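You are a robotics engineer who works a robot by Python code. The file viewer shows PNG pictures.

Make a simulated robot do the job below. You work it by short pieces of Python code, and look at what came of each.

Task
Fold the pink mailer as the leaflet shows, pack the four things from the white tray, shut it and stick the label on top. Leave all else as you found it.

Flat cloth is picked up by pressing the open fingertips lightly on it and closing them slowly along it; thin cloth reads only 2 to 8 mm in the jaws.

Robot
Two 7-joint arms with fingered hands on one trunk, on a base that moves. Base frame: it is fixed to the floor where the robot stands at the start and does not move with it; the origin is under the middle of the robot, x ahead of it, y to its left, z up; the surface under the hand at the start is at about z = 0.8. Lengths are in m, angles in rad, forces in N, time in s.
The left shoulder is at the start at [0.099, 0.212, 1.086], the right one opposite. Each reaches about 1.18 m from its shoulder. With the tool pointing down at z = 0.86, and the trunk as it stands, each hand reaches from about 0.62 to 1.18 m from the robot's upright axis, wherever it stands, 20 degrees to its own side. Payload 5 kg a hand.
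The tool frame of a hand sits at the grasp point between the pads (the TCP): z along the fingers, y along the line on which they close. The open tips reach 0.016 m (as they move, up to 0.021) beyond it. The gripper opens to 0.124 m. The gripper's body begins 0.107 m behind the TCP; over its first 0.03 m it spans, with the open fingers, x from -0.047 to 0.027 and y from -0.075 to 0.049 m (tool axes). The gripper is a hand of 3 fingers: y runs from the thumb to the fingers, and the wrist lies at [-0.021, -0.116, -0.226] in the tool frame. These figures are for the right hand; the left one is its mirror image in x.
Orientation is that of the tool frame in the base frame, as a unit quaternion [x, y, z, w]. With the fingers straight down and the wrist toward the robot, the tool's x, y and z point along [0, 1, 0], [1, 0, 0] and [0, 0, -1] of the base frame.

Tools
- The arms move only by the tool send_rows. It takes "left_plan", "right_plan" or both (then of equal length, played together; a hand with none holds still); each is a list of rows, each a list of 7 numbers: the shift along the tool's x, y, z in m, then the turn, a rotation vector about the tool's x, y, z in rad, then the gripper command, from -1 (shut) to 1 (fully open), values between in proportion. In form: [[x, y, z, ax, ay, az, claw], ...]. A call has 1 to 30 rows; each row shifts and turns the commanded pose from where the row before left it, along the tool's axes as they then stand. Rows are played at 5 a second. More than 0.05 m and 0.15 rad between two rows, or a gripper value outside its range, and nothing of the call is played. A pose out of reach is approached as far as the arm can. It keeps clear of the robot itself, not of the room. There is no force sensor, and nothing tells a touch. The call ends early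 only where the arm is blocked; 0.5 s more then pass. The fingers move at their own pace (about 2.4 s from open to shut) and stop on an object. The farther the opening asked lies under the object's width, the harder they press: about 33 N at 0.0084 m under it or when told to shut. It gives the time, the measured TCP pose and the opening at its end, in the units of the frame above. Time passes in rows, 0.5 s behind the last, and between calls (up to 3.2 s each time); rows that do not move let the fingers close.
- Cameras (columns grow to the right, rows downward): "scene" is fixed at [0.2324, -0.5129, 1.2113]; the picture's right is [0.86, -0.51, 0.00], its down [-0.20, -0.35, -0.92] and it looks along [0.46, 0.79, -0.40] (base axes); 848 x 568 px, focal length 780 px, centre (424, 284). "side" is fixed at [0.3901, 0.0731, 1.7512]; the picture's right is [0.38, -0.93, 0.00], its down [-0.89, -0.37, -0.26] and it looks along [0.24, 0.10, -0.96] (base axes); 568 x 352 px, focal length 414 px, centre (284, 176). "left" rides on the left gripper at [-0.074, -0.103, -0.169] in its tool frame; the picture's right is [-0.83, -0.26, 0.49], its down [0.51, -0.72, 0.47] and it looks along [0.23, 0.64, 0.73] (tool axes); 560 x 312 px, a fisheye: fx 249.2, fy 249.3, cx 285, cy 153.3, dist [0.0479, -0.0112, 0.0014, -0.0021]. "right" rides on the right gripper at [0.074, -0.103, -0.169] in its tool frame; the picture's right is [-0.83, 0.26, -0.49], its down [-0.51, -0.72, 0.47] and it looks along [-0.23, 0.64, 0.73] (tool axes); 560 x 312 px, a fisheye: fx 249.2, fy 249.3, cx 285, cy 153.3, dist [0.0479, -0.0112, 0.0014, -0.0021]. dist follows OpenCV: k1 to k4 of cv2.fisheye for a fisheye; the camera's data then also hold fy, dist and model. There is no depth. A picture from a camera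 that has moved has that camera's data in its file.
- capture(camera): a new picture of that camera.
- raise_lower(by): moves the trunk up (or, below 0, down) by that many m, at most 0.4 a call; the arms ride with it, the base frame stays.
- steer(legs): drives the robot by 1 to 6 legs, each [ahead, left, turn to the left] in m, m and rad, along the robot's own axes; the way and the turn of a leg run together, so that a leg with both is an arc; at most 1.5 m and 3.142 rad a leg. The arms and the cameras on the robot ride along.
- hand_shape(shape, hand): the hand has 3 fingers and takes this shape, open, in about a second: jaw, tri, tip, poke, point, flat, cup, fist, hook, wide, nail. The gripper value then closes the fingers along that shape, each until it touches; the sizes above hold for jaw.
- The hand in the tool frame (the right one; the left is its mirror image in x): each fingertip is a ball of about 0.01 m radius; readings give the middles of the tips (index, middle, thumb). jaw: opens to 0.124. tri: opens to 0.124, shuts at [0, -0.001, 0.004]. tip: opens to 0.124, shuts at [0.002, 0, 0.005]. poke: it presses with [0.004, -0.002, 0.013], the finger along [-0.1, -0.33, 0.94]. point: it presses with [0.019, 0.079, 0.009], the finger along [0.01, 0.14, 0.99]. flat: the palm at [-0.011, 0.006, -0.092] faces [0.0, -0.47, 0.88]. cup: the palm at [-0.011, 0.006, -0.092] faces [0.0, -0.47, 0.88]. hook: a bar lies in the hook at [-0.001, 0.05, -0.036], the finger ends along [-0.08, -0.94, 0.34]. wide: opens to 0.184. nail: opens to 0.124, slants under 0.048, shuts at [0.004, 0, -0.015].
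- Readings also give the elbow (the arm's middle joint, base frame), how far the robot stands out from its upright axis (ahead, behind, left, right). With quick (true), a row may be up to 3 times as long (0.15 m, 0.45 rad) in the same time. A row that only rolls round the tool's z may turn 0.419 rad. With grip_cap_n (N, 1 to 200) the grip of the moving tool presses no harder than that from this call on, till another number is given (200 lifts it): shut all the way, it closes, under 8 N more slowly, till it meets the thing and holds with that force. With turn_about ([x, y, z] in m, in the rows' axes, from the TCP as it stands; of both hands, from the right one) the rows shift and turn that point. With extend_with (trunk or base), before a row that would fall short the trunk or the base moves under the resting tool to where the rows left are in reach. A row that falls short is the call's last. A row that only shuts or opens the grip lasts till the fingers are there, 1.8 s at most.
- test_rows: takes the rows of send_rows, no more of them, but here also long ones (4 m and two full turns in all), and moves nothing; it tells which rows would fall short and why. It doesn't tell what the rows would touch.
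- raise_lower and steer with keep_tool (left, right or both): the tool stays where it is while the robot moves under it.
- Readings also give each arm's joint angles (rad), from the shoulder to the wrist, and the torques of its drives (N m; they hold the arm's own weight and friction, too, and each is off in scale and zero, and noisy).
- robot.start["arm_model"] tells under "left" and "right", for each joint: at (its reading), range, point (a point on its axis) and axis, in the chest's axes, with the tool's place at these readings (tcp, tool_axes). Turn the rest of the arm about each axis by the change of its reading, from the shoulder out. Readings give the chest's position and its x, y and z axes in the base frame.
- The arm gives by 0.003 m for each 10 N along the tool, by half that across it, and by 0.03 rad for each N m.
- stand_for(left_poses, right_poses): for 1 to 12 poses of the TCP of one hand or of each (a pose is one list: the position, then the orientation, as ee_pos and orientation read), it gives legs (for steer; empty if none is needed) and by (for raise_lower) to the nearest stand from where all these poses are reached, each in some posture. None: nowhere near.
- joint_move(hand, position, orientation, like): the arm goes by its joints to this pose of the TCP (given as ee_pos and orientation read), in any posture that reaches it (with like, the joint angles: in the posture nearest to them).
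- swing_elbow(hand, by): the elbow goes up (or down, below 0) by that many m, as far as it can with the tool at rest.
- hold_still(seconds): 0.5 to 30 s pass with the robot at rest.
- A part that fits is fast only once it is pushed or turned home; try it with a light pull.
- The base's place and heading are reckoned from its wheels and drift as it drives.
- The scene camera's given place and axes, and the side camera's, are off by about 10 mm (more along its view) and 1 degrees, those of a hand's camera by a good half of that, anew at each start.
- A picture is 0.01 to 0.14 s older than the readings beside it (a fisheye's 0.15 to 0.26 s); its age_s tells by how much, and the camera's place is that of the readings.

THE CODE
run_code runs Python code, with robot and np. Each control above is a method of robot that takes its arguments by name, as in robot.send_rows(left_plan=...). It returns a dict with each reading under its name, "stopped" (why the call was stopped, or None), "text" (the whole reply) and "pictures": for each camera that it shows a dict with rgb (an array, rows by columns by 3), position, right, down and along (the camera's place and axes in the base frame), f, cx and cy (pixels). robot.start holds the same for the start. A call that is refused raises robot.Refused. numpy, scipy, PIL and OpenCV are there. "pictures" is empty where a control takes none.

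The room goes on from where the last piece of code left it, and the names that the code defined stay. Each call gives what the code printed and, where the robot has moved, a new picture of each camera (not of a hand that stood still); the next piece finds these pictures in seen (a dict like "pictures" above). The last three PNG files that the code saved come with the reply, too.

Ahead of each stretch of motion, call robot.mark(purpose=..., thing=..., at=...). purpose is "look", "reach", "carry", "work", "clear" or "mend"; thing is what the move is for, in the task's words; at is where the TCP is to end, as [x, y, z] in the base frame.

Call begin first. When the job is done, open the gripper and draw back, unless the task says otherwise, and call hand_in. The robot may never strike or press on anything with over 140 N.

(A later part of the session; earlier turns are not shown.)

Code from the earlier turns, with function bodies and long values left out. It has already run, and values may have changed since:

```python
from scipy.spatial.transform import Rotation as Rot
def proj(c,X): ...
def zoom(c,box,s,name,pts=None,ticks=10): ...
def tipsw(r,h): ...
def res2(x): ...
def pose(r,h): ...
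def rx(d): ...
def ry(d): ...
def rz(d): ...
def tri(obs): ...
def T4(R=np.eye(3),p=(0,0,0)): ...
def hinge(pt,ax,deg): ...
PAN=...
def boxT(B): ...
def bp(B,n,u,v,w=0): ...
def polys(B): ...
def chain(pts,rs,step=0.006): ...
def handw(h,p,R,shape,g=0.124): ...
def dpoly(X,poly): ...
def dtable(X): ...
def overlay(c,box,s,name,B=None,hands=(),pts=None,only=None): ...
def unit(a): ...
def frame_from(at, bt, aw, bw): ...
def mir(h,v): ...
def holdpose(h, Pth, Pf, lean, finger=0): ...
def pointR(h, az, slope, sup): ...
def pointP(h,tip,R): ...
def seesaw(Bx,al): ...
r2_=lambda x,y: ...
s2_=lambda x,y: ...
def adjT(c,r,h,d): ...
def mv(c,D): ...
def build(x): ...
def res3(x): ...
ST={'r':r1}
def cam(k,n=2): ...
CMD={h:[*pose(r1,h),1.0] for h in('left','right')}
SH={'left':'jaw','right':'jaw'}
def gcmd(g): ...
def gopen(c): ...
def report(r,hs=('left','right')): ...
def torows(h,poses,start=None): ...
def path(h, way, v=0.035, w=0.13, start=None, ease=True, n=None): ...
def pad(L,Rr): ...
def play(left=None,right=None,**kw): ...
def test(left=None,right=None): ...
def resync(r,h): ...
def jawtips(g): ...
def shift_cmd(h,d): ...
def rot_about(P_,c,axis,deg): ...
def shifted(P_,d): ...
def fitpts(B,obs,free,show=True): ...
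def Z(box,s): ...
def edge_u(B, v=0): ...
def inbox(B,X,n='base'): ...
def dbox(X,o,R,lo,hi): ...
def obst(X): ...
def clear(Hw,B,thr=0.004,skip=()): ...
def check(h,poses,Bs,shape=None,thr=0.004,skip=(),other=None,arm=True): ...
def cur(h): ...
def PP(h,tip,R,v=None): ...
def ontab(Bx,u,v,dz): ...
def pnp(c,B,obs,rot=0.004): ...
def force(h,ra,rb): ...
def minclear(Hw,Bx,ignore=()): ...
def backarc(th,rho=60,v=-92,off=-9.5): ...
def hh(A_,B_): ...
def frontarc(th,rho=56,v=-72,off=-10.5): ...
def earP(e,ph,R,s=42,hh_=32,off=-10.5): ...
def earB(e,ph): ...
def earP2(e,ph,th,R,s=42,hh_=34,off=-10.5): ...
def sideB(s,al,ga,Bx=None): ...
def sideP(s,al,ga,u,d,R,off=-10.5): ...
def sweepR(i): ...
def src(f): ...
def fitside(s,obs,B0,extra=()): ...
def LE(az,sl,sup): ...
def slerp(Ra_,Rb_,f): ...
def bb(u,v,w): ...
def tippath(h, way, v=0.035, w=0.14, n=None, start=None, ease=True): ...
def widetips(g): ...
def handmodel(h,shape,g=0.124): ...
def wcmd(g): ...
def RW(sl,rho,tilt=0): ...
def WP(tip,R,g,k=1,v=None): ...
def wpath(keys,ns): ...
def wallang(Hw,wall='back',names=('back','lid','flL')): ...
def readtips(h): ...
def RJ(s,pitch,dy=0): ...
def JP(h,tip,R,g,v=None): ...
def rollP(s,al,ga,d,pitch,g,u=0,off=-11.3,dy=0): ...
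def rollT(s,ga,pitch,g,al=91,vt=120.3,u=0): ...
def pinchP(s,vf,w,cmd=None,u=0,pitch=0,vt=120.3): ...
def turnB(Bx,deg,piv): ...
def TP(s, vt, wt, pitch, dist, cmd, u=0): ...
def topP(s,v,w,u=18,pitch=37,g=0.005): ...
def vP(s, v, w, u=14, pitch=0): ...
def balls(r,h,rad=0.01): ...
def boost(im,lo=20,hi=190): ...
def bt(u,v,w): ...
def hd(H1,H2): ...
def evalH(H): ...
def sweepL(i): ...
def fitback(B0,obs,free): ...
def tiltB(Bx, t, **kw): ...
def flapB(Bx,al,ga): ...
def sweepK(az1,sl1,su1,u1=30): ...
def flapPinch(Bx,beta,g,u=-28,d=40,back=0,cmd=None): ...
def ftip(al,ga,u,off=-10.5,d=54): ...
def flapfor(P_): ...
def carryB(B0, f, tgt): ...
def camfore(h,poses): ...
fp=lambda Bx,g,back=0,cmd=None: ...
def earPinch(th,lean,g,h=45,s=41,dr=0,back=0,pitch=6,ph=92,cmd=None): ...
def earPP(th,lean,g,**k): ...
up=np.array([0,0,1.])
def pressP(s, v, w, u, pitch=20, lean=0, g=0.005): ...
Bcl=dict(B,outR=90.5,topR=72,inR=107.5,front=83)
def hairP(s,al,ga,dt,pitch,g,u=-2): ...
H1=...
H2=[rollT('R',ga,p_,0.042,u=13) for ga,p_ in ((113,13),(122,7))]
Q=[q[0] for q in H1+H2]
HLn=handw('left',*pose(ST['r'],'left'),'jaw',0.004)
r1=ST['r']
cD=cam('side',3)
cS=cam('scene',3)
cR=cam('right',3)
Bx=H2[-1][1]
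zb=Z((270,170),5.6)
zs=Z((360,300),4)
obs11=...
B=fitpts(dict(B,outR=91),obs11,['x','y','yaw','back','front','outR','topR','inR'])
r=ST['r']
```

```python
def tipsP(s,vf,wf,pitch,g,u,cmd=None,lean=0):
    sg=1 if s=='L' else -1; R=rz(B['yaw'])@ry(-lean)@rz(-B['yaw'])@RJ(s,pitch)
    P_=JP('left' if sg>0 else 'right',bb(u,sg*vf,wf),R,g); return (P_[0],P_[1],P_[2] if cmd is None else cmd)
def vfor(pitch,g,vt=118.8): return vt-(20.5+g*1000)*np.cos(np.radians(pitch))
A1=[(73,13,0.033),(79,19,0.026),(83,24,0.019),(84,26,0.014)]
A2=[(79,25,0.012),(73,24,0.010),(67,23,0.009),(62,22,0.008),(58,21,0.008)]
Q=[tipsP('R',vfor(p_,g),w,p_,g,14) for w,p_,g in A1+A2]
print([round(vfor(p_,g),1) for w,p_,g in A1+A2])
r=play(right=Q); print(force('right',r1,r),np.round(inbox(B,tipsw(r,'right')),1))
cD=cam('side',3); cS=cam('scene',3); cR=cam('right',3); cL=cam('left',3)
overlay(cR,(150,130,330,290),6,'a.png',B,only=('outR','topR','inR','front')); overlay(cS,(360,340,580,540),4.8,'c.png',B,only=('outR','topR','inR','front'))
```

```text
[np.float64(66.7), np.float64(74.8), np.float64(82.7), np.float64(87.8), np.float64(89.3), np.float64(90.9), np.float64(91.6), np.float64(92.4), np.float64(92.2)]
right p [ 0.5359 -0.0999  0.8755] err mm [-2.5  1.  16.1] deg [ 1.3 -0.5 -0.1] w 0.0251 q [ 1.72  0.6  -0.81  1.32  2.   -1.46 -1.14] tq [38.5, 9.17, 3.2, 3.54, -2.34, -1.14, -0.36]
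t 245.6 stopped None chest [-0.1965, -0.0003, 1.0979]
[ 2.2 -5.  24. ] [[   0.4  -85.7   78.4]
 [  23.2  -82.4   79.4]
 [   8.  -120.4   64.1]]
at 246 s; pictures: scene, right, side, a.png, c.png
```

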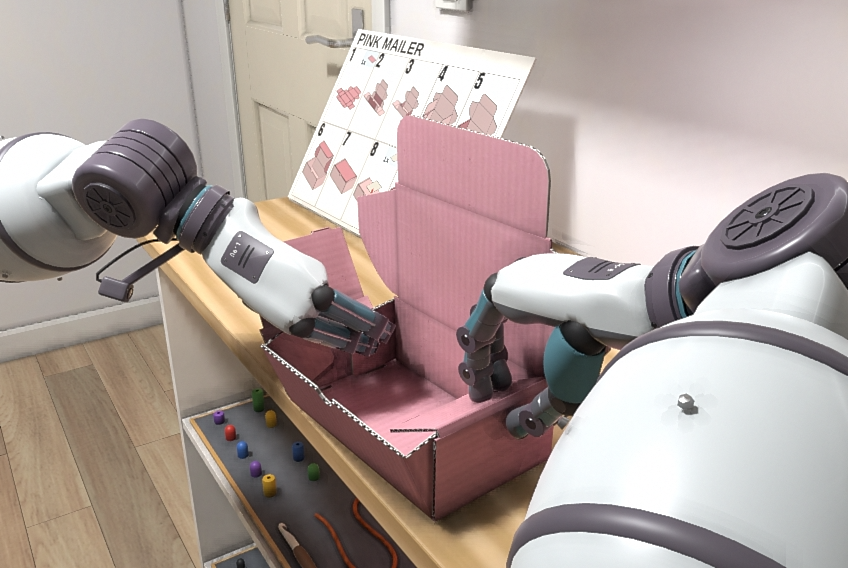

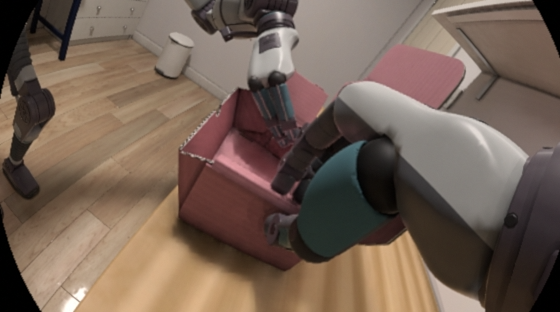

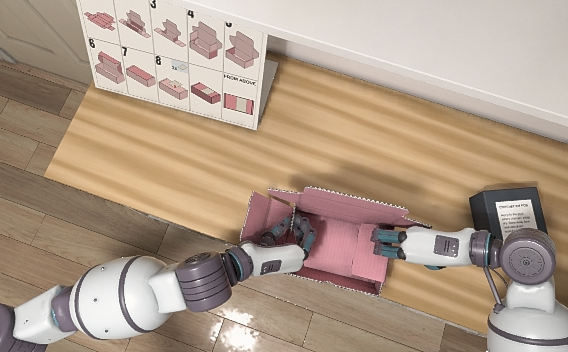

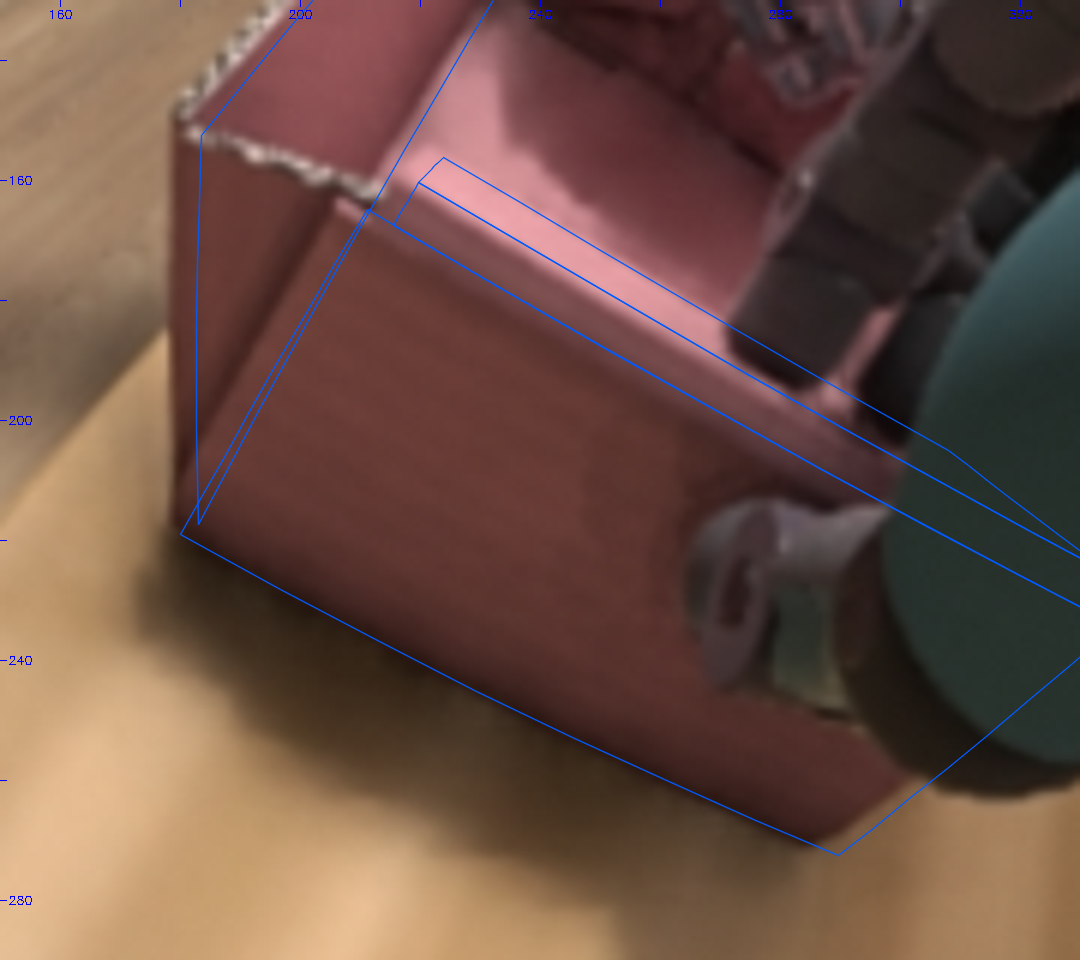

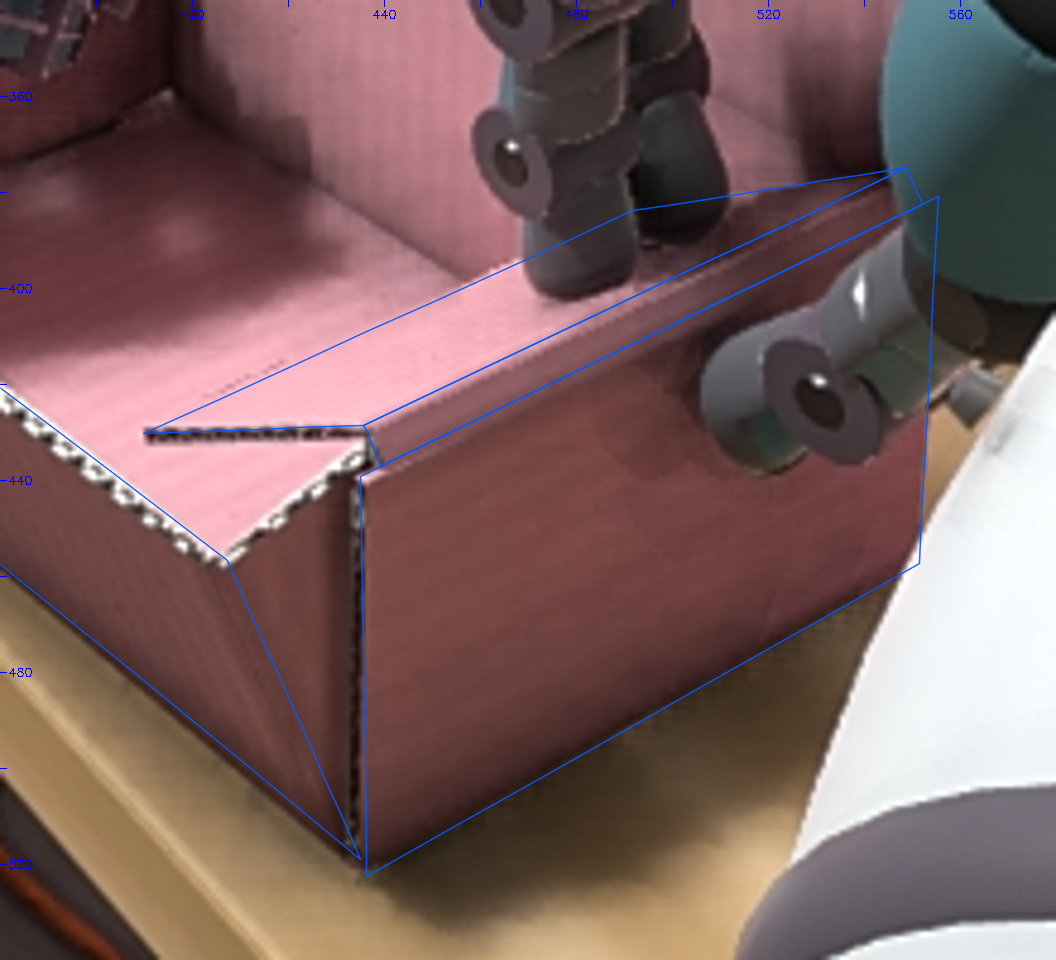

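```python
r=ST['r']; p,R=pose(r,'left'); Rc=CMD['left'][1]
Bn=dict(B,back=62,front=69,outL=50.5,topL=7,inL=7,efL=86,ebL=90)
Rw=RW(19,0,0)
def wideP(u,v,w,g,sl=19,rho=0,tilt=0):
    R_=RW(sl,rho,tilt); return (bb(u,v,w),R_,wcmd(g))
SO=(bb(7,196,66),Rw,gcmd(0.06))
La=[(CMD['left'][0]+up*0.006,Rc,gcmd(0.02)),(p,Rc,gcmd(0.022))]
La+=path('left',[(p-Rc[:,2]*0.07+up*0.012,Rc,gcmd(0.026),0.028),(bb(-92,140,112),slerp(Rc,Rw,0.22),gcmd(0.03),0.03),(bb(-72,222,92),slerp(Rc,Rw,0.65),gcmd(0.04),0.035),SO+(0.03,)],start=La[-1],w=0.145)
print(len(La),np.degrees(Rot.from_matrix(Rc.T@Rw).magnitude())); check('left',La[3:],dict(Bn,back=75),thr=0.01); print(camfore('left',La))
check('left',[(SO[0],SO[1],1.0)],Bn,shape='wide',thr=0.012)
for rho in (-4,0,4):
  for w_ in (33,37):
    P_=wideP(7,88,w_,0.184,rho=rho); print(rho,w_,np.round(inbox(B,P_[0]+(widetips(0.184)*[-1,1,1])@P_[1].T)).tolist(),clear(handw('left',P_[0],P_[1],'wide'),Bn,0.008))
```

```text
23 137.8567894803795
left 20 {'middle/inL': (-11.6, 10), 'index/inL': (-9.6, 11)}
   q range [ 0.97  0.85 -0.83  1.95  0.86 -1.06 -0.6 ] [ 1.52  1.13 -0.31  2.3   1.48 -0.59  0.99]
[107, 107, 107, 106, 106, 107, 109, 110, 111, 112, 112, 112, 112, 112, 112, 112, 112, 112, 112, 112, 112, 112, 112]
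left 1 {}
   q range [ 0.89  0.67 -0.08  1.95  1.3  -0.85  0.9 ] [ 0.89  0.67 -0.08  1.95  1.3  -0.85  0.9 ]
-4 33 [[106.0, 103.0, 54.0], [107.0, 110.0, 30.0], [-97.0, 105.0, 31.0]] {'index/back': 2.8, 'index/lid': 4.8, 'index/ebL': 2.9, 'index/outL': 2.4, 'index/topL': -1.9, 'index/inL': -11.5, 'index/flL': -0.3, 'middle/outL': 2.6, 'middle/topL': 4.4, 'middle/inL': 5.6, 'thumb/front': 6.0, 'thumb/efL': 6.0, 'thumb/outL': -13.2, 'thumb/topL': -11.3, 'thumb/inL': -8.2, 'palm/inL': -6.4}
-4 37 [[106.0, 103.0, 58.0], [107.0, 110.0, 34.0], [-97.0, 105.0, 35.0]] {'index/back': 0.9, 'index/lid': 2.5, 'index/ebL': 1.1, 'index/outL': 6.2, 'index/topL': 1.9, 'index/inL': -12.8, 'index/flL': -3.9, 'middle/outL': 0.6, 'middle/topL': 2.6, 'middle/inL': 2.9, 'thumb/front': 5.0, 'thumb/efL': 5.0, 'thumb/outL': -15.7, 'thumb/topL': -13.7, 'thumb/inL': -11.3, 'palm/inL': -8.1}
0 33 [[107.0, 103.0, 47.0], [107.0, 110.0, 23.0], [-97.0, 105.0, 39.0]] {'index/back': 7.1, 'index/ebL': 7.2, 'index/outL': -0.5, 'index/topL': -4.1, 'index/inL': -9.9, 'index/flL': 5.8, 'middle/outL': 5.5, 'middle/topL': 7.2, 'thumb/front': 4.0, 'thumb/efL': 4.0, 'thumb/outL': -15.8, 'thumb/topL': -13.9, 'thumb/inL': -11.6, 'palm/topL': 7.7, 'palm/inL': -5.4}
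0 37 [[107.0, 103.0, 51.0], [107.0, 110.0, 27.0], [-97.0, 105.0, 43.0]] {'index/back': 5.2, 'index/lid': 7.6, 'index/ebL': 5.3, 'index/outL': 2.9, 'index/topL': -0.9, 'index/inL': -11.5, 'index/flL': 2.2, 'middle/outL': 3.1, 'middle/topL': 5.0, 'middle/inL': 5.8, 'thumb/front': 2.7, 'thumb/efL': 2.7, 'thumb/outL': -12.7, 'thumb/topL': -16.1, 'thumb/inL': -15.5, 'palm/inL': -7.1}
4 33 [[108.0, 103.0, 40.0], [106.0, 110.0, 16.0], [-96.0, 105.0, 46.0]] {'index/outL': -2.2, 'index/topL': -4.4, 'index/inL': -7.5, 'middle/table': 7.0, 'thumb/front': 1.1, 'thumb/efL': 1.1, 'thumb/outL': -12.1, 'thumb/topL': -16.3, 'thumb/inL': -15.9, 'palm/topL': 6.3, 'palm/inL': -4.3}
4 37 [[108.0, 103.0, 44.0], [106.0, 110.0, 20.0], [-96.0, 105.0, 50.0]] {'index/outL': 0.4, 'index/topL': -2.6, 'index/inL': -8.8, 'middle/outL': 5.9, 'middle/topL': 7.4, 'thumb/front': -0.2, 'thumb/efL': -0.2, 'thumb/outL': -8.2, 'thumb/topL': -12.9, 'thumb/inL': -15.1, 'palm/inL': -6.0}
at 246 s; pictures: none, as the robot has not moved
```

```python
def flapmax(H,a0=51):
    for al in np.arange(a0,-1,-1.5):
        ga=14*(al/51)**1.5-6*(1-al/51); Bx=flapB(Bn,al,ga); c=clear(H,Bx,0.0,skip=[n for n in PAN if n not in('outL','topL','inL')])
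        c={k:v for k,v in c.items() if k.split('/')[1] in('outL','topL','inL')}
        if not c: return al,last if al<a0 else None
        last=min(c,key=c.get)
    return -1,last
Rn=RW(72,0,0)
SO=(bb(7,137,47),Rw,gcmd(0.05))
La=[(CMD['left'][0]+up*0.006,Rc,gcmd(0.02)),(p,Rc,gcmd(0.022))]
La+=path('left',[(p-Rc[:,2]*0.03+up*0.035,slerp(Rc,Rn,0.12),gcmd(0.026),0.02),(bb(0,122,108),slerp(Rc,Rn,0.6),gcmd(0.026),0.03),(bb(2,136,88),RW(60,0,0)@Rot.from_rotvec([0,0,0]).as_matrix(),gcmd(0.03),0.03),(bb(5,139,62),RW(36,0,0),gcmd(0.04),0.03),SO+(0.03,)],start=La[-1],w=0.147)
print(len(La)); a=51
for P_ in La[2:]:
    H=handw('left',P_[0],P_[1],'jaw',gopen(P_[2])); al,k=flapmax(H); print(np.round(inbox(B,P_[0])),al,k,clear(H,dict(Bn,back=72),0.007,skip=('outL','topL','inL')))
for P_ in ((SO[0],SO[1],1.0),wideP(7,112,40,0.184),wideP(7,88,35,0.184)):
    H=handw('left',P_[0],P_[1],'wide'); print(flapmax(H,21),clear(H,Bn,0.007,skip=('outL','topL','inL')))
print(camfore('left',La)); check('left',La,None)
```

```text
23
[ 16. 105.  51.] 51.0 None {}
[  8. 105.  70.] 51.0 None {}
[  1. 105.  88.] 51.0 None {}
[ -2. 107.  97.] 51.0 None {}
[ -2. 110.  99.] 51.0 None {}
[ -1. 112. 101.] 51.0 None {}
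[ -1. 115. 103.] 51.0 None {}
[ -1. 118. 105.] 51.0 None {}
[ -0. 120. 107.] 51.0 None {}
[  0. 123. 107.] 51.0 None {}
[  0. 125. 103.] 51.0 None {}
[  1. 128. 100.] 51.0 None {}
[  1. 130.  97.] 51.0 None {}
[  1. 132.  93.] 51.0 None {}
[  2. 135.  90.] 51.0 None {}
[  2. 136.  84.] 48.0 middle/inL {}
[  4. 138.  75.] 42.0 middle/inL {}
[  5. 139.  66.] 36.0 middle/inL {}
[  6. 138.  58.] 28.5 palm/inL {}
[  7. 137.  50.] 21.0 palm/inL {}
[  7. 137.  47.] 18.0 palm/inL {}
(np.float64(18.0), 'palm/inL') {}
(np.float64(16.5), 'palm/inL') {}
(np.float64(16.5), 'palm/inL') {'index/back': 6.2, 'index/ebL': 6.3, 'index/flL': 4.0, 'thumb/front': 3.3, 'thumb/efL': 3.3}
[107, 107, 107, 107, 108, 109, 110, 111, 111, 112, 112, 112, 112, 112, 112, 112, 112, 112, 112, 112, 112, 112, 112]
left 23 {}
   q range [ 0.91  0.48 -0.85  1.96  0.71 -1.52 -0.66] [ 1.51  0.83 -0.08  2.14  1.13 -0.94  1.05]
at 246 s; pictures: none, as the robot has not moved
```

```python
Rr=[tipsP('R',vfor(21,0.02),68,21,0.02,14),tipsP('R',vfor(21,0.022),74,21,0.022,14)]
robot.mark(purpose='reach',thing='front and back walls of the pink mailer',at=wideP(7,88,35,0.184)[0].tolist())
r=play(left=La,right=Rr)
print(force('right',r1,r),np.round(inbox(B,tipsw(r,'right')),1))
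cD=cam('side',2); cS=cam('scene',2); cR=cam('right',2); cL=cam('left',2)
Bx=flapB(dict(Bn,back=66),18,-1)
overlay(cD,(200,130,450,320),4.3,'b.png',Bx); overlay(cS,(220,200,620,540),2.7,'c.png',Bx)
```

```text
left p [0.4978 0.1437 0.8482] err mm [ 1.   4.2 -0.6] deg [0.2 0.2 0.4] w 0.0498 q [ 0.9   0.41 -0.02  1.96  1.1  -1.01  0.86] tq [22.74, 10.85, 7.37, 12.27, 0.65, 1.46, -0.15]
right p [ 0.5387 -0.094   0.8755] err mm [1.3 0.5 2.6] deg [ 0.2 -0.2  0.1] w 0.0231 q [ 1.73  0.59 -0.82  1.33  1.98 -1.47 -1.12] tq [58.68, 5.6, 13.78, 7.07, 0.59, 0.3, 0.03]
t 250.6 stopped None chest [-0.1937, 0.0002, 1.0983]
[ 0.  -2.2  4.6] [[   3.6  -81.2   77.1]
 [  25.8  -78.9   76.6]
 [  11.7 -116.8   64.4]]
at 251 s; pictures: scene, right, left, side, b.png, c.png
```

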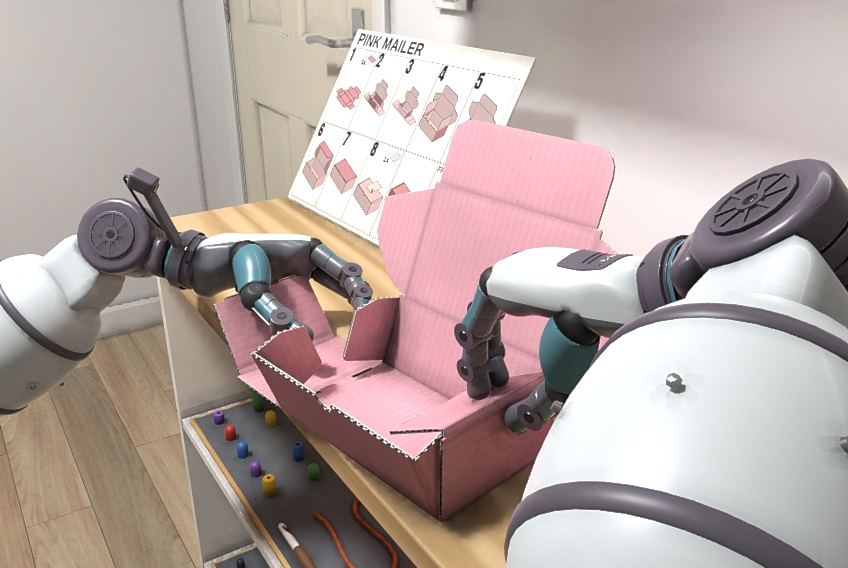

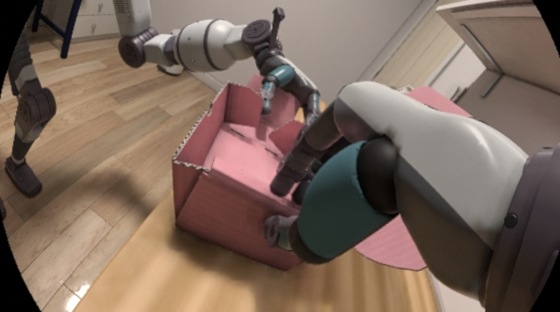

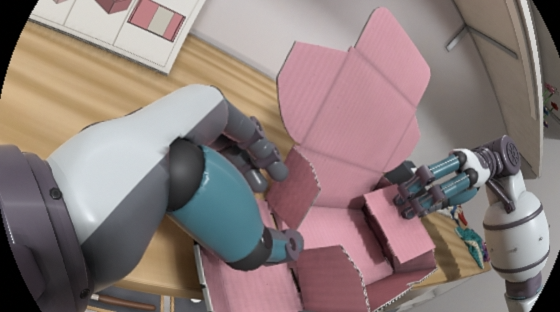

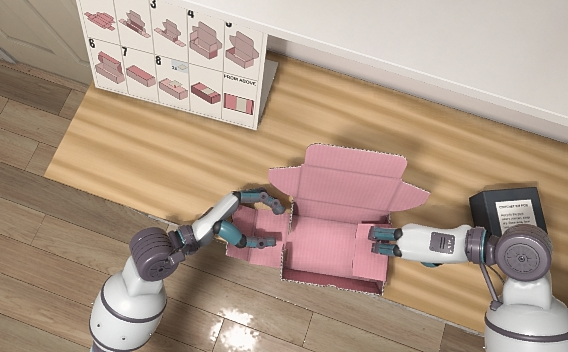

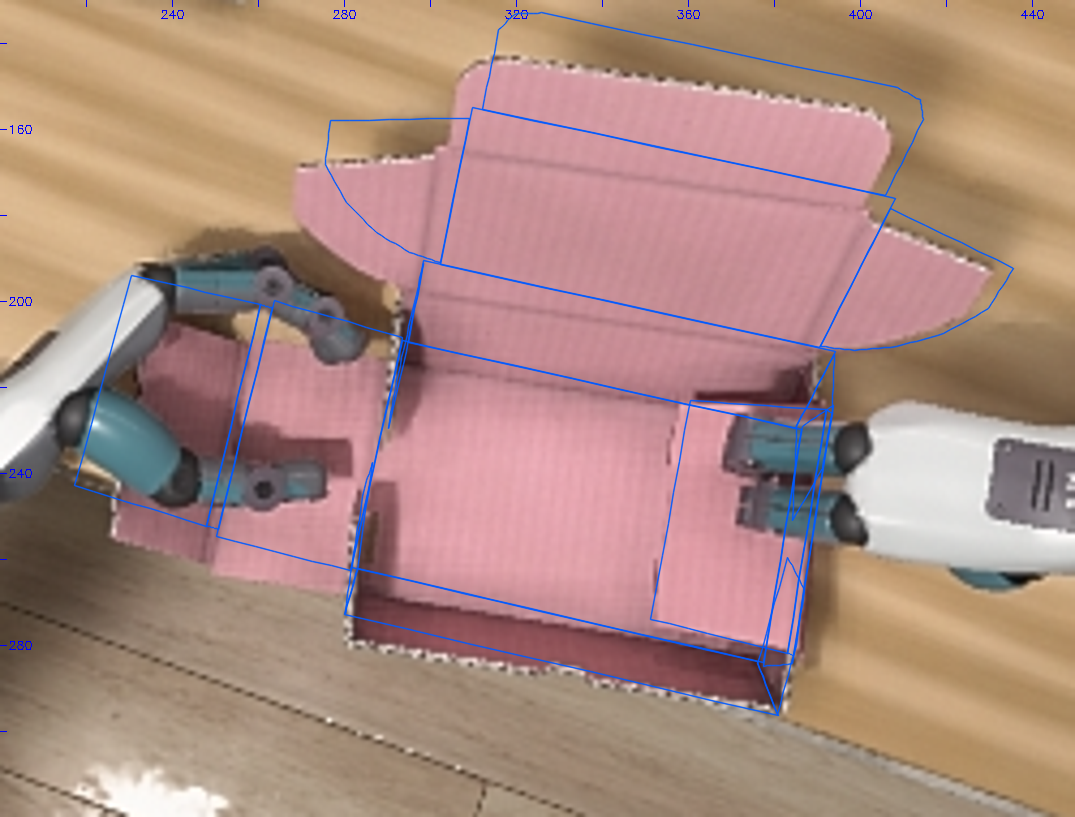

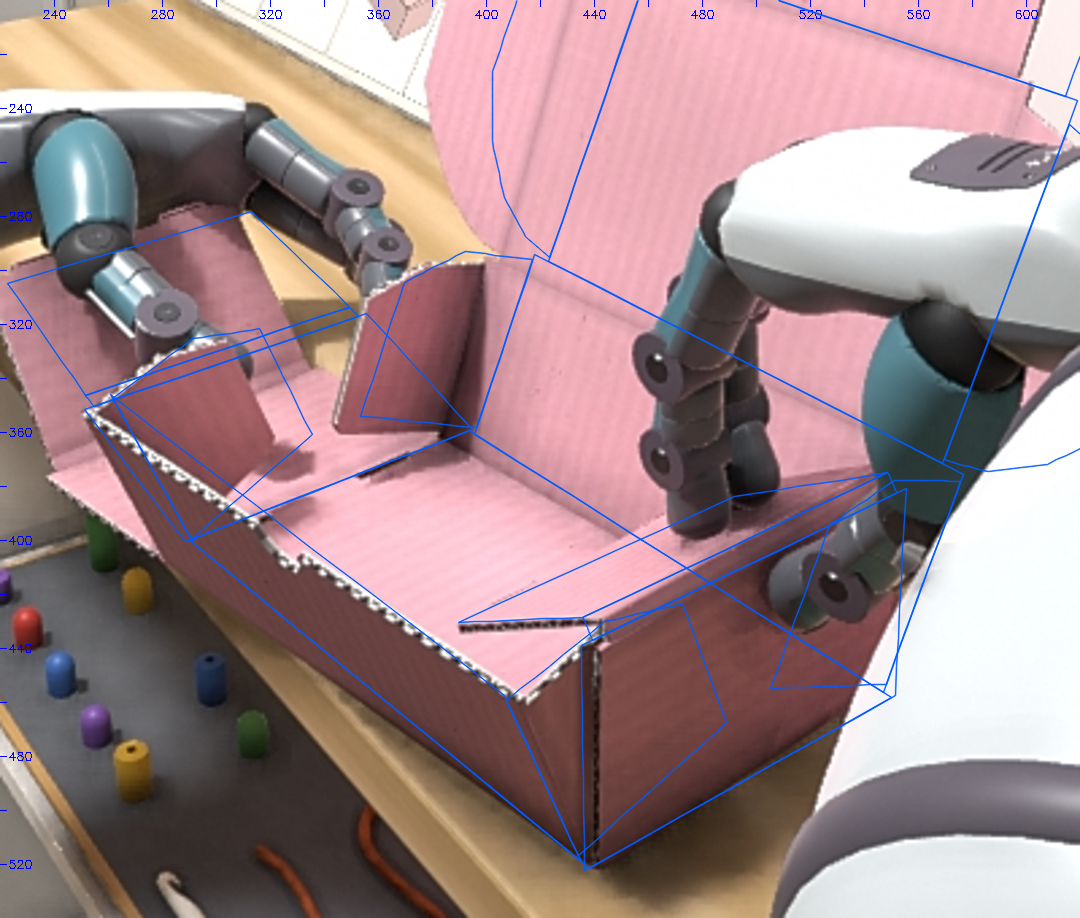

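```python
zb=Z((200,130),4.3); zs=Z((220,200),2.7)
obs12=[(cD,'flL',(224,160.5),zb(296,166)),(cD,'flR',(224,-160.5),zb(992,273)),(cD,'lid',(253.5,-96.7),zb(868,208)),(cD,'lid',(253.5,96.7),zb(436,148)),(cD,'front',(-134.5,105),zb(348,642)),(cD,'front',(-134.5,-105),zb(783,711)),(cD,'inR',(-55.5,-258.5),zb(655,622)),(cD,'outL',(-63,182),zb(214,573)),(cD,'inL',(-55.5,258.5),zb(113,538)),(cD,'inL',(55.5,258.5),zb(145,316)),
(cS,'front',(-134.5,105),zs(86,412)),(cS,'front',(-134.5,-105),zs(527,700)),(cS,'outR',(-63,-108.5),zs(594,865)),(cS,'outR',(-63,-182),zs(598,648)),(cS,'inR',(-55.5,-258.5),zs(460,628)),(cS,'base',(32.3,102),zs(385,465)),(cS,'ebL',(64,162.5),zs(335,432)),(cS,'ebL',(64,105),zs(440,440)),(cS,'back',(134.7,105),zs(485,262)),(cS,'outL',(-63,182),zs(49,478)),(cS,'inL',(-55.5,258.5),zs(-5,272)),(cS,'inL',(55.5,258.5),zs(235,203))]
B=fitpts(dict(B,back=70,outL=4,topL=18,inL=18),obs12,['x','y','yaw','back','front','outR','inR','outL','inL','ebL'])
r=ST['r']; print(np.round(inbox(B,tipsw(r,'right')),1),np.round(inbox(B,tipsw(r,'left')),1)); print([round(edge_u(B,v),1) for v in (-105,0,105)])
print('free end',np.round(inbox(B,bp(B,'inL',0,260)),1), 'in tool',np.round((bp(B,'inL',0,260)-pose(r,'left')[0])@pose(r,'left')[1]*1000,1))
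Hn=handw('left',*pose(r,'left'),'jaw',0.05); print(np.round(np.c_[inbox(B,Hn['palm'][:,:3]),Hn['palm'][:,3]*1000]))
zoom(cL,(120,150,400,312),4,'a.png')
```

```text
{'x': 0.5069, 'y': 0.0042, 'yaw': 13.1, 'back': 69.8, 'front': 69.1, 'outR': 90.7, 'inR': 82.3, 'outL': 1.0, 'inL': 39.6, 'ebL': 93.3} res [0.3 1.  0.8 0.7 0.4 1.  0.3 0.9 1.1 3.1 1.  1.9 2.4 0.4 0.3 0.9 2.  3.4 3.  1.7 3.8 1.4]
[[   2.4  -83.3   77.1]
 [  24.7  -82.6   76.6]
 [   8.  -119.5   64.4]] [[ 56.1 129.2  51.9]
 [ 57.4 136.3  29.8]
 [-13.4 137.8  45.2]]
[np.float64(-87.7), np.float64(-68.2), np.float64(-48.7)]
free end [ -0.  225.3  64.5] in tool [ 11.3 -28.1 -86.9]
[[-28. 285.  76.  24.]
 [-17. 279.  74.  23.]
 [ -5. 273.  72.  22.]
 [  6. 267.  70.  21.]
 [ 18. 261.  68.  20.]
 [ 29. 255.  66.  19.]
 [ 41. 249.  64.  18.]
 [ 52. 243.  62.  17.]
 [ 64. 237.  60.  16.]
 [-29. 276. 102.  22.]
 [-17. 269. 101.  21.]
 [ -6. 263.  99.  20.]
 [  6. 257.  98.  20.]
 [ 17. 251.  96.  19.]
 [ 29. 245.  95.  18.]
 [ 40. 238.  93.  18.]
 [ 52. 232.  92.  17.]
 [ 63. 226.  91.  16.]]
at 251 s; pictures: a.png
```

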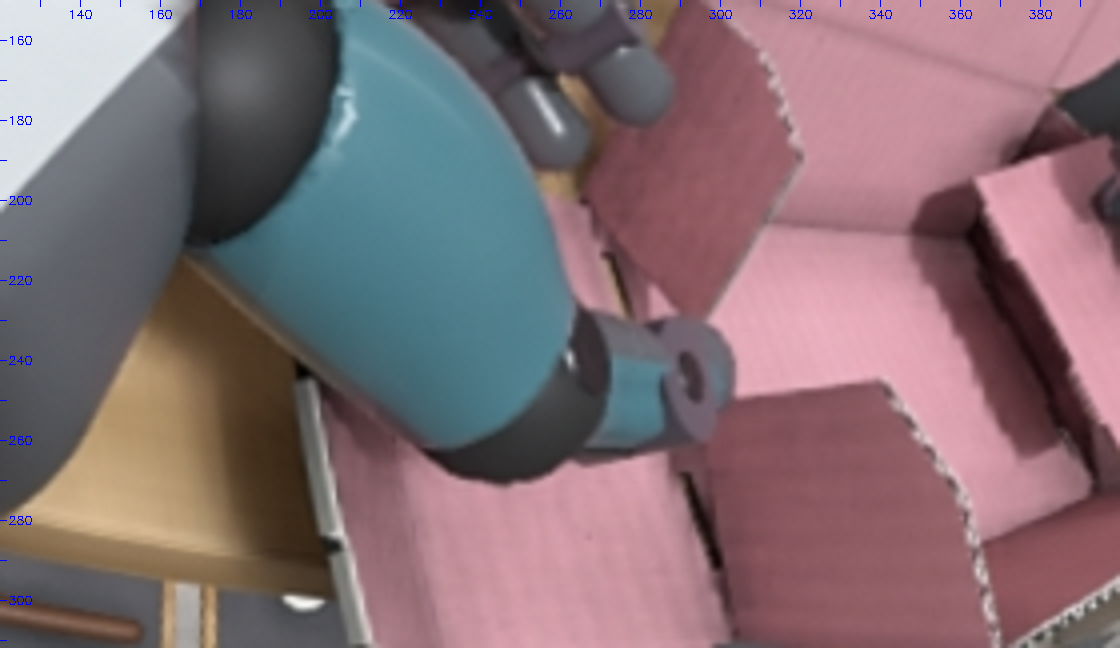

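```python
cS=cam('scene',5); cR=cam('right',5)
zoom(cS,(190,220,380,410),5.6,'a.png'); zoom(cR,(215,55,335,145),9,'b.png')
for ga in (35,45,57): 
    Bx=flapB(B,1,ga); print(ga,[np.round(proj(cS,bp(Bx,'inL',u_,258.5))[0],1) for u_ in (-55.5,55.5)],np.round(proj(cD,bp(Bx,'inL',-55.5,258.5))[0],1),np.round(proj(cL,bp(Bx,'inL',-40,260))[0],1))
print(zb(113,538))
```

```text
35 [array([207.8, 314. ]), array([297.3, 284.1])] [219.  253.6] [155.3 283.8]
45 [array([210.7, 307.9]), array([300.9, 278.2])] [222.  253.8] [177.2 278.4]
57 [array([215.5, 303. ]), array([306.6, 273.3])] [226.9 254.4] [207.8 271.9]
(226.27906976744185, 255.11627906976744)
at 251 s; pictures: a.png, b.png
```

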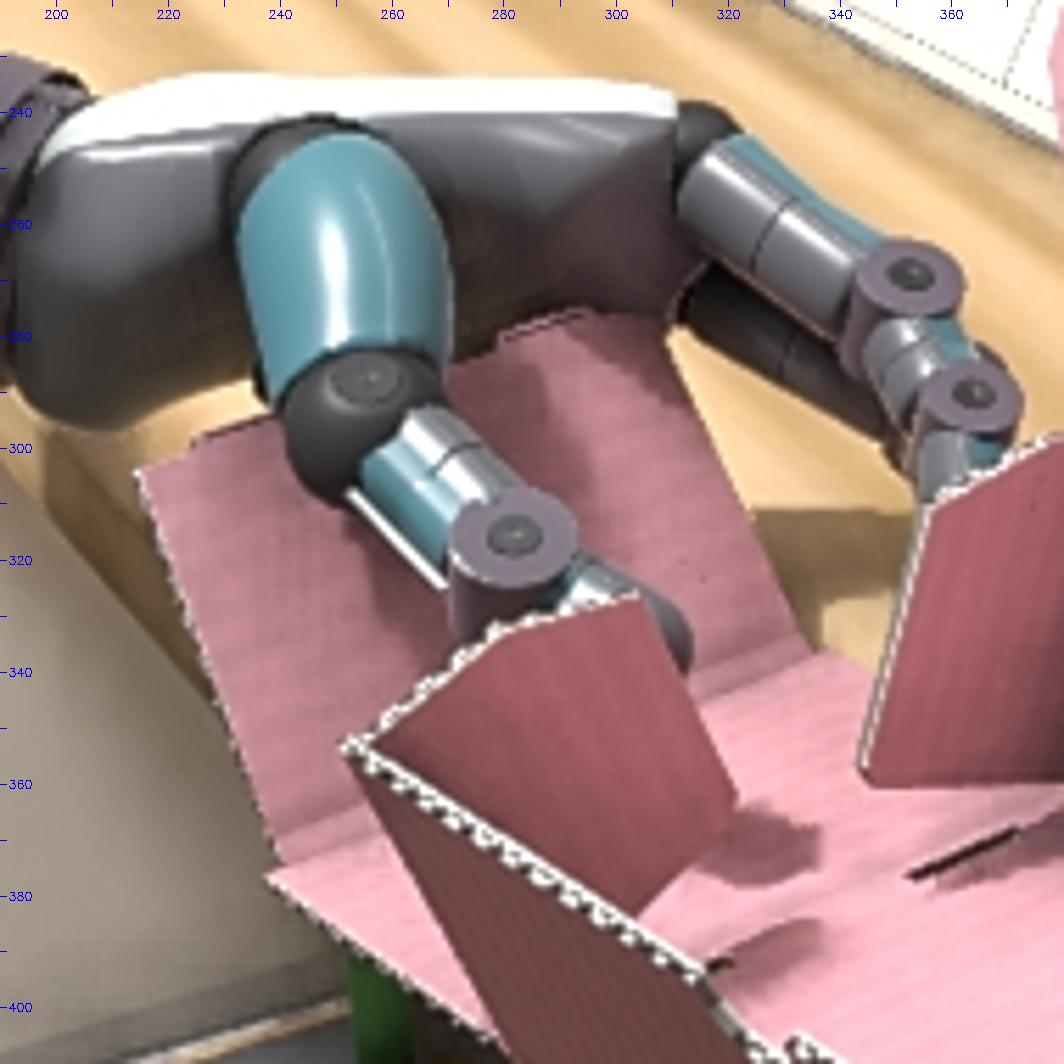

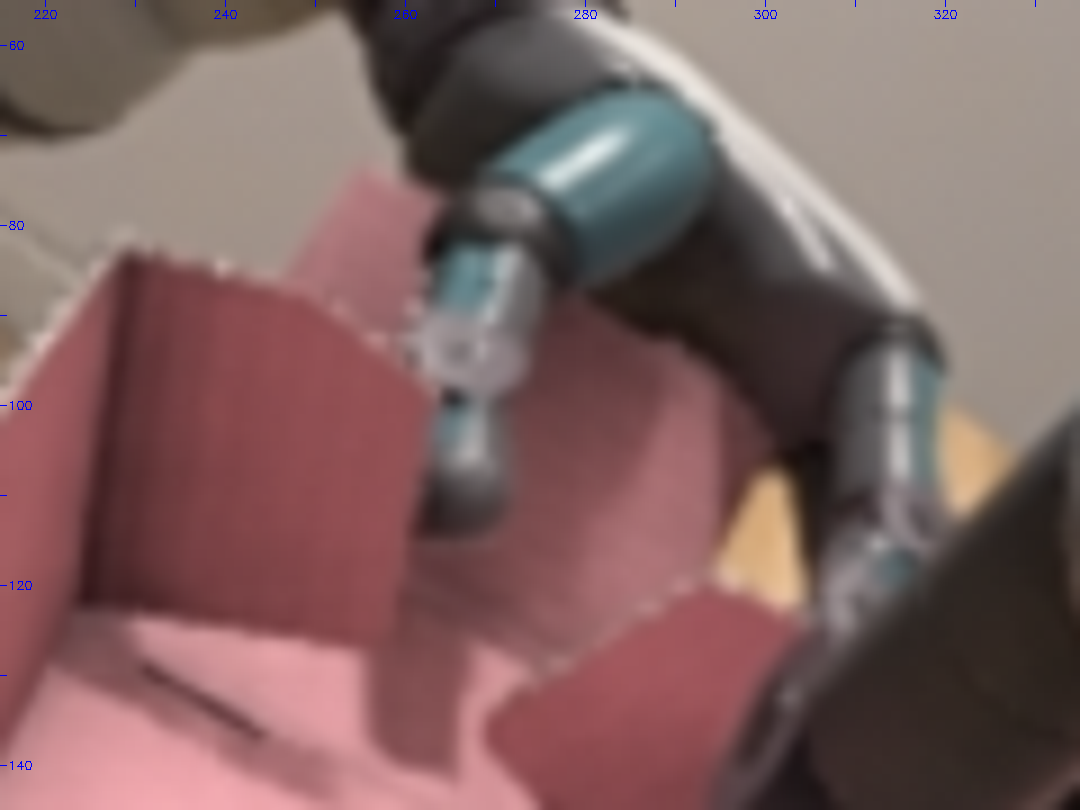

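```python
Bn=dict(B)
def flapmax(H,a0=51):
    last=None
    for al in np.arange(0,a0,1.5):
        ga=14*(al/51); Bx=flapB(Bn,al,ga); c=clear(H,Bx,0.0,skip=[n for n in PAN if n not in('outL','topL','inL')])
        c={k:v for k,v in c.items() if k.split('/')[1] in('outL','topL','inL')}
        if c: return al,list(c),np.round(inbox(B,bp(Bx,'inL',0,260))[1:]).tolist()
    return a0,None
print(np.round(inbox(B,CMD['left'][0]),1))
keys=[(17,140,52,-12),(13,143,57,-26),(10,138,58,-26),(8,131,53,-14),(7,128,46,-2)]
Lr=[(bb(u_,v_,w_),RW(19,rho,-3.5*(1-i/4)),gcmd(0.05)) for i,(u_,v_,w_,rho) in enumerate(keys)]
for P_ in Lr:
    H=handw('left',P_[0],P_[1],'jaw',0.05); lo=H['palm'][:9]; q=np.c_[inbox(B,lo[:,:3]),lo[:,3]*1000]
    print(flapmax(H),clear(H,Bn,0.005,skip=('outL','topL','inL')),'palm low edge',np.round(np.c_[q[:,0],q[:,1],q[:,2]-q[:,3]][[0,4,7]]).tolist())
print(np.round(np.array(torows('left',Lr)),3))
```

```text
[ 20.8 134.1  47. ]
(np.float64(18.0), ['palm/inL'], [250.0, 53.0]) {} palm low edge [[-56.0, 280.0, 40.0], [-7.0, 261.0, 48.0], [30.0, 248.0, 54.0]]
(np.float64(19.5), ['thumb/inL', 'palm/inL'], [249.0, 57.0]) {} palm low edge [[-59.0, 284.0, 28.0], [-12.0, 265.0, 48.0], [22.0, 250.0, 62.0]]
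(np.float64(18.0), ['palm/inL'], [250.0, 53.0]) {} palm low edge [[-60.0, 280.0, 31.0], [-14.0, 260.0, 50.0], [21.0, 245.0, 64.0]]
(np.float64(16.5), ['palm/inL'], [252.0, 49.0]) {} palm low edge [[-59.0, 274.0, 41.0], [-11.0, 253.0, 50.0], [25.0, 238.0, 56.0]]
(np.float64(16.5), ['palm/inL'], [252.0, 49.0]) {'thumb/efL': 3.8} palm low edge [[-54.0, 272.0, 48.0], [-6.0, 250.0, 47.0], [30.0, 234.0, 45.0]]
[[-0.003 -0.004 -0.007 -0.194  0.002  0.176 -0.194]
 [-0.004 -0.003 -0.005 -0.064 -0.012  0.231 -0.194]
 [-0.004 -0.002  0.004  0.015  0.     0.    -0.194]
 [ 0.001 -0.004  0.008  0.083  0.005 -0.198 -0.194]
 [ 0.005 -0.003  0.005  0.083  0.002 -0.198 -0.194]]
at 251 s; pictures: none, as the robot has not moved
```

```python
Bb=flapB(Bn,1,56)
for rho,w_,v_,u_ in ((0,47,134,21),(-26,57,140,13),(-32,56,140,13),(-32,52,145,15),(-38,56,143,13)):
    P_=(bb(u_,v_,w_),RW(19,rho,-2),0); H=handw('left',P_[0],P_[1],'jaw',0.05)
    out=[]
    for al,ga in ((1,56),(1,40),(12,40),(12,20),(25,10)):
        c=clear(H,flapB(Bn,al,ga),0.02,skip=[n for n in PAN if n not in('outL','topL','inL')]); out.append(((al,ga),min([v for k,v in c.items() if k.startswith('thumb')]+[20]),min([v for k,v in c.items() if k.startswith('palm')]+[20])))
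    lo=H['palm'][8]; print(rho,w_,out,'MCP low',np.round(inbox(B,lo[:3])-[0,0,16]),'table',{k:v for k,v in clear(H,None,0.02).items()})
```

```text
0 47 [((1, 56), -4.0, -6.4), ((1, 40), 13.0, -4.8), ((12, 40), -13.6, -3.4), ((12, 20), 9.1, -9.4), ((25, 10), -11.3, -7.1)] MCP low [ 52. 236.  45.] table {}
-26 57 [((1, 56), -13.1, 8.9), ((1, 40), 3.2, 7.2), ((12, 40), -17.2, -0.8), ((12, 20), -0.6, 0.0), ((25, 10), -18.6, -7.6)] MCP low [ 35. 242.  67.] table {}
-32 56 [((1, 56), -16.7, 8.9), ((1, 40), -2.3, 4.9), ((12, 40), -17.0, -0.0), ((12, 20), -6.1, -2.1), ((25, 10), -17.6, -7.6)] MCP low [ 32. 242.  69.] table {}
-32 52 [((1, 56), -17.1, 10.6), ((1, 40), -7.6, 6.5), ((12, 40), -15.9, 2.4), ((12, 20), -11.5, -0.5), ((25, 10), -15.6, -6.1)] MCP low [ 34. 247.  65.] table {}
-38 56 [((1, 56), -17.2, 11.8), ((1, 40), -7.9, 6.0), ((12, 40), -16.2, 3.5), ((12, 20), -11.7, -0.6), ((25, 10), -15.9, -4.6)] MCP low [ 29. 245.  70.] table {}
at 251 s; pictures: none, as the robot has not moved
```

```python
Lr=path('left',[(bb(14,141,56),RW(19,-28,-2),gcmd(0.05),0.006),(bb(9,134,56),RW(19,-20,-1),gcmd(0.05),0.006),(bb(7,128,46),RW(19,-1,0),gcmd(0.05),0.006)],w=0.14,ease=False)
print(len(Lr))
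r=play(left=Lr)
cD=cam('side',2); cS=cam('scene',3); cR=cam('right',3); cL=cam('left',2)
Bx=flapB(Bn,16,4)
overlay(cD,(200,130,450,320),4.3,'b.png',Bx); overlay(cS,(180,220,400,430),5,'c.png',Bx,only=('outL','inL','front'))
```

```text
8
left p [0.4867 0.1313 0.8459] err mm [ 1.9  0.8 -1.9] deg [-0.   0.2 -0. ] w 0.0484 q [ 0.85  0.35  0.    2.04  0.98 -1.01  0.92] tq [22.9, 11.25, 8.5, 12.71, 0.35, 2.04, -0.21]
t 252.9 stopped None chest [-0.1936, -0.0002, 1.0983]
at 253 s; pictures: scene, left, side, b.png, c.png
```

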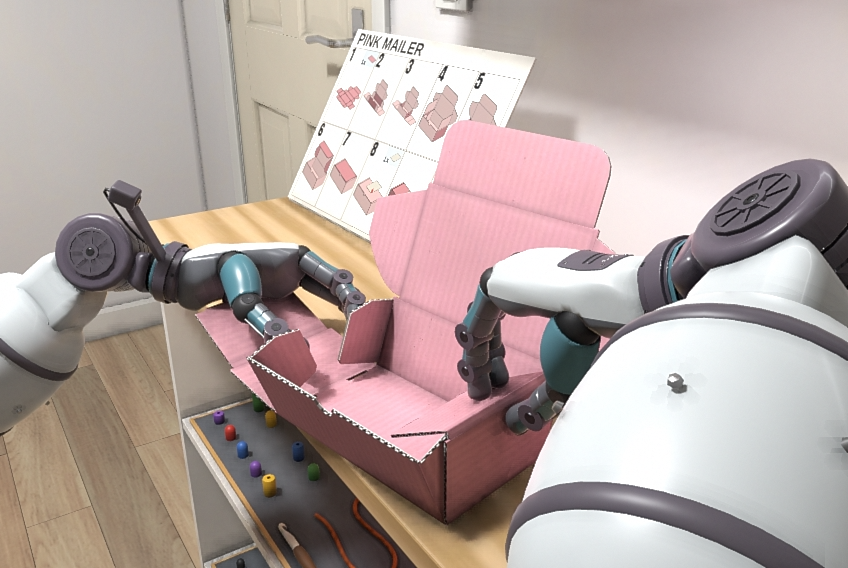

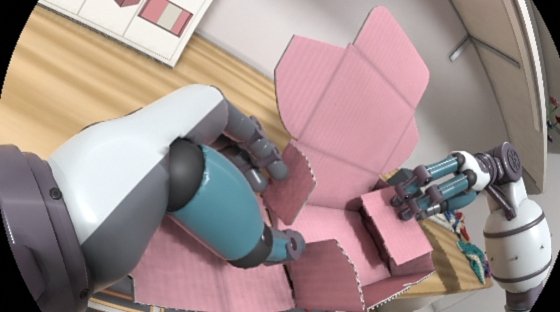

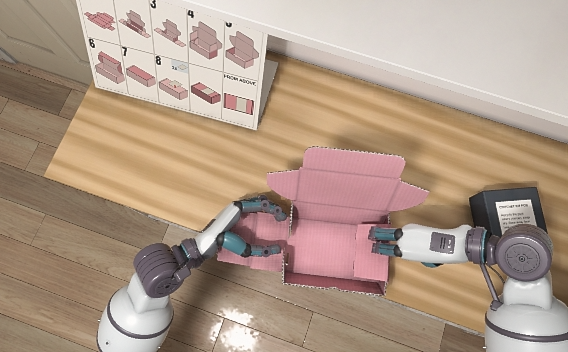

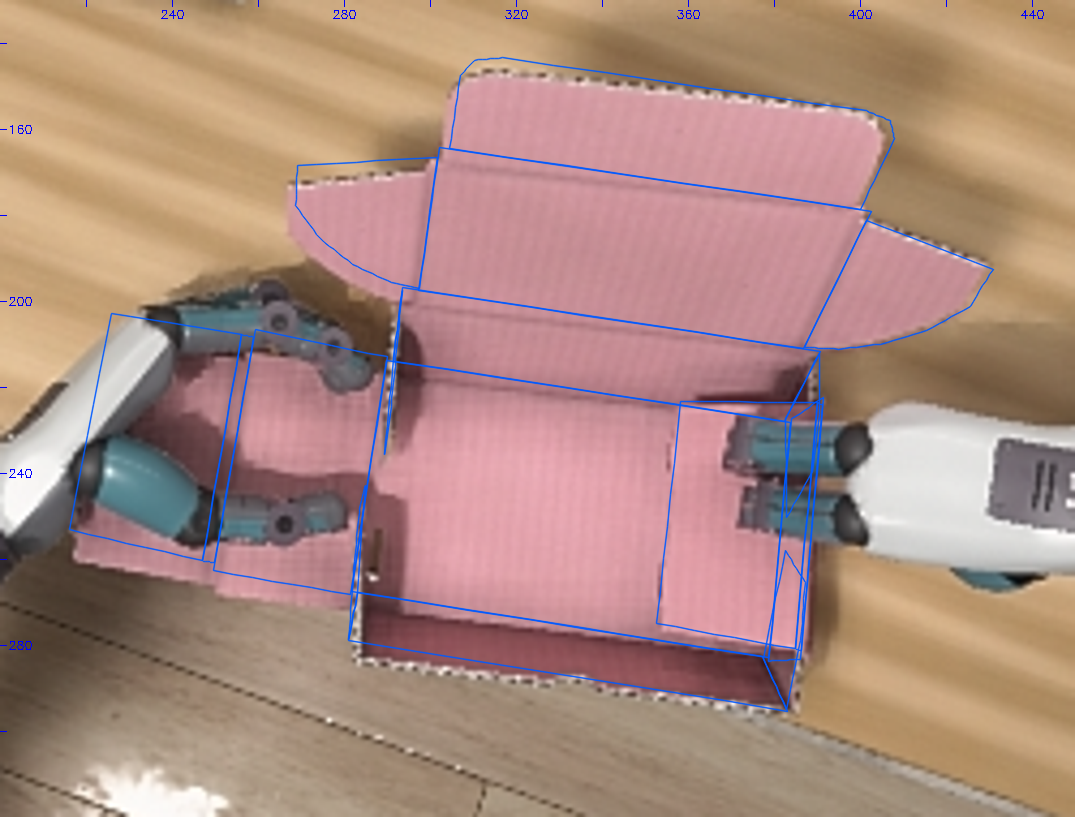

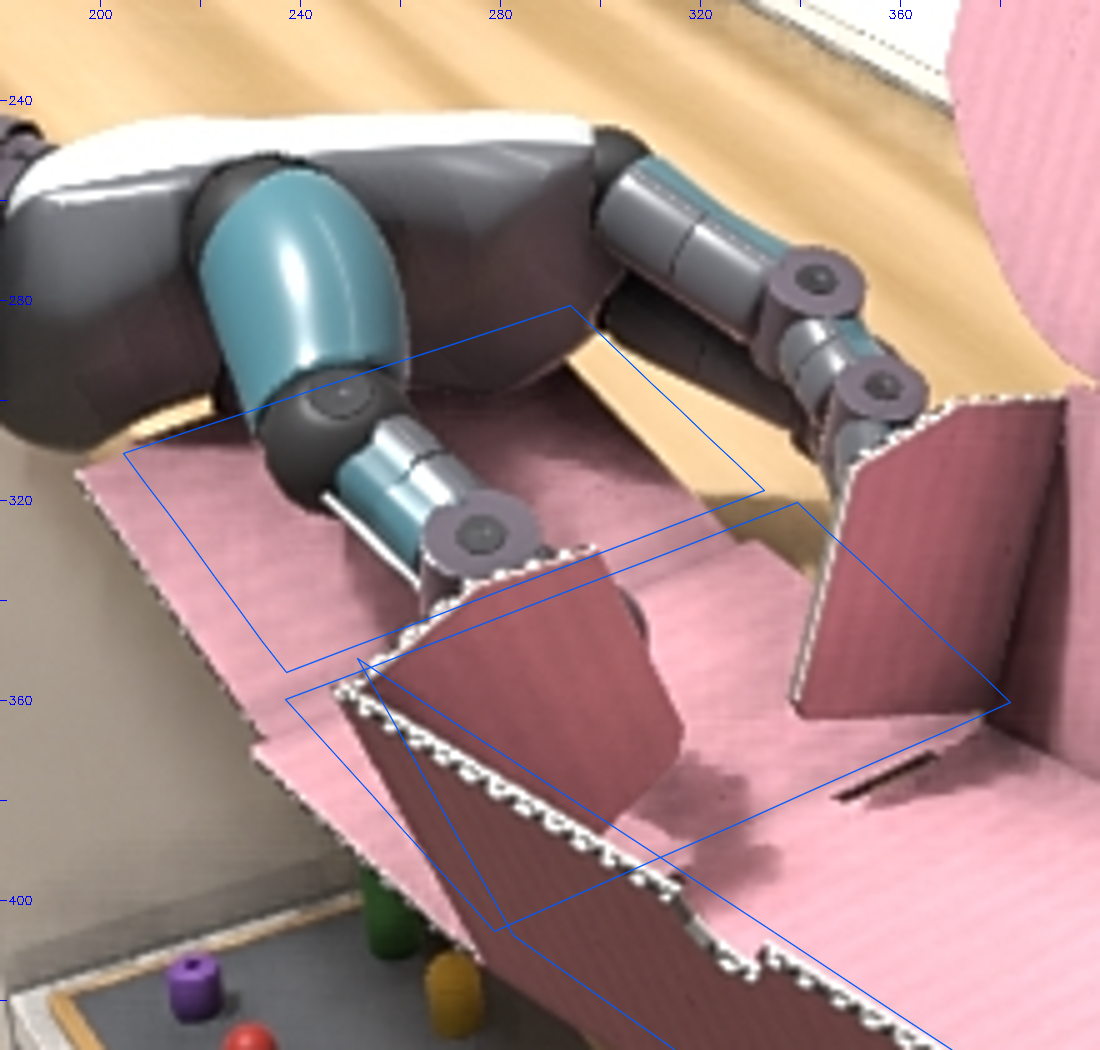

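```python
r=robot.hand_shape(shape='wide',hand='left'); SH['left']='wide'; CMD['left'][2]=1.0; report(r,['left'])
cD=cam('side',3); cS=cam('scene',3); cL=cam('left',2)
zoom(cD,(200,130,450,320),4.3,'b.png'); zoom(cS,(180,200,620,540),2.5,'c.png')
```

```text
left p [0.4867 0.1314 0.8459] err mm [ 1.9  0.9 -1.9] deg [ 0.1  0.1 -0.1] w 0.1753 q [ 0.85  0.35  0.    2.04  0.98 -1.01  0.92] tq [22.82, 10.41, 8.49, 12.64, 0.35, 2.0, -0.22]
t 253.8 stopped None chest [-0.1936, -0.0002, 1.0983]
at 254 s; pictures: scene, left, side, b.png, c.png
```

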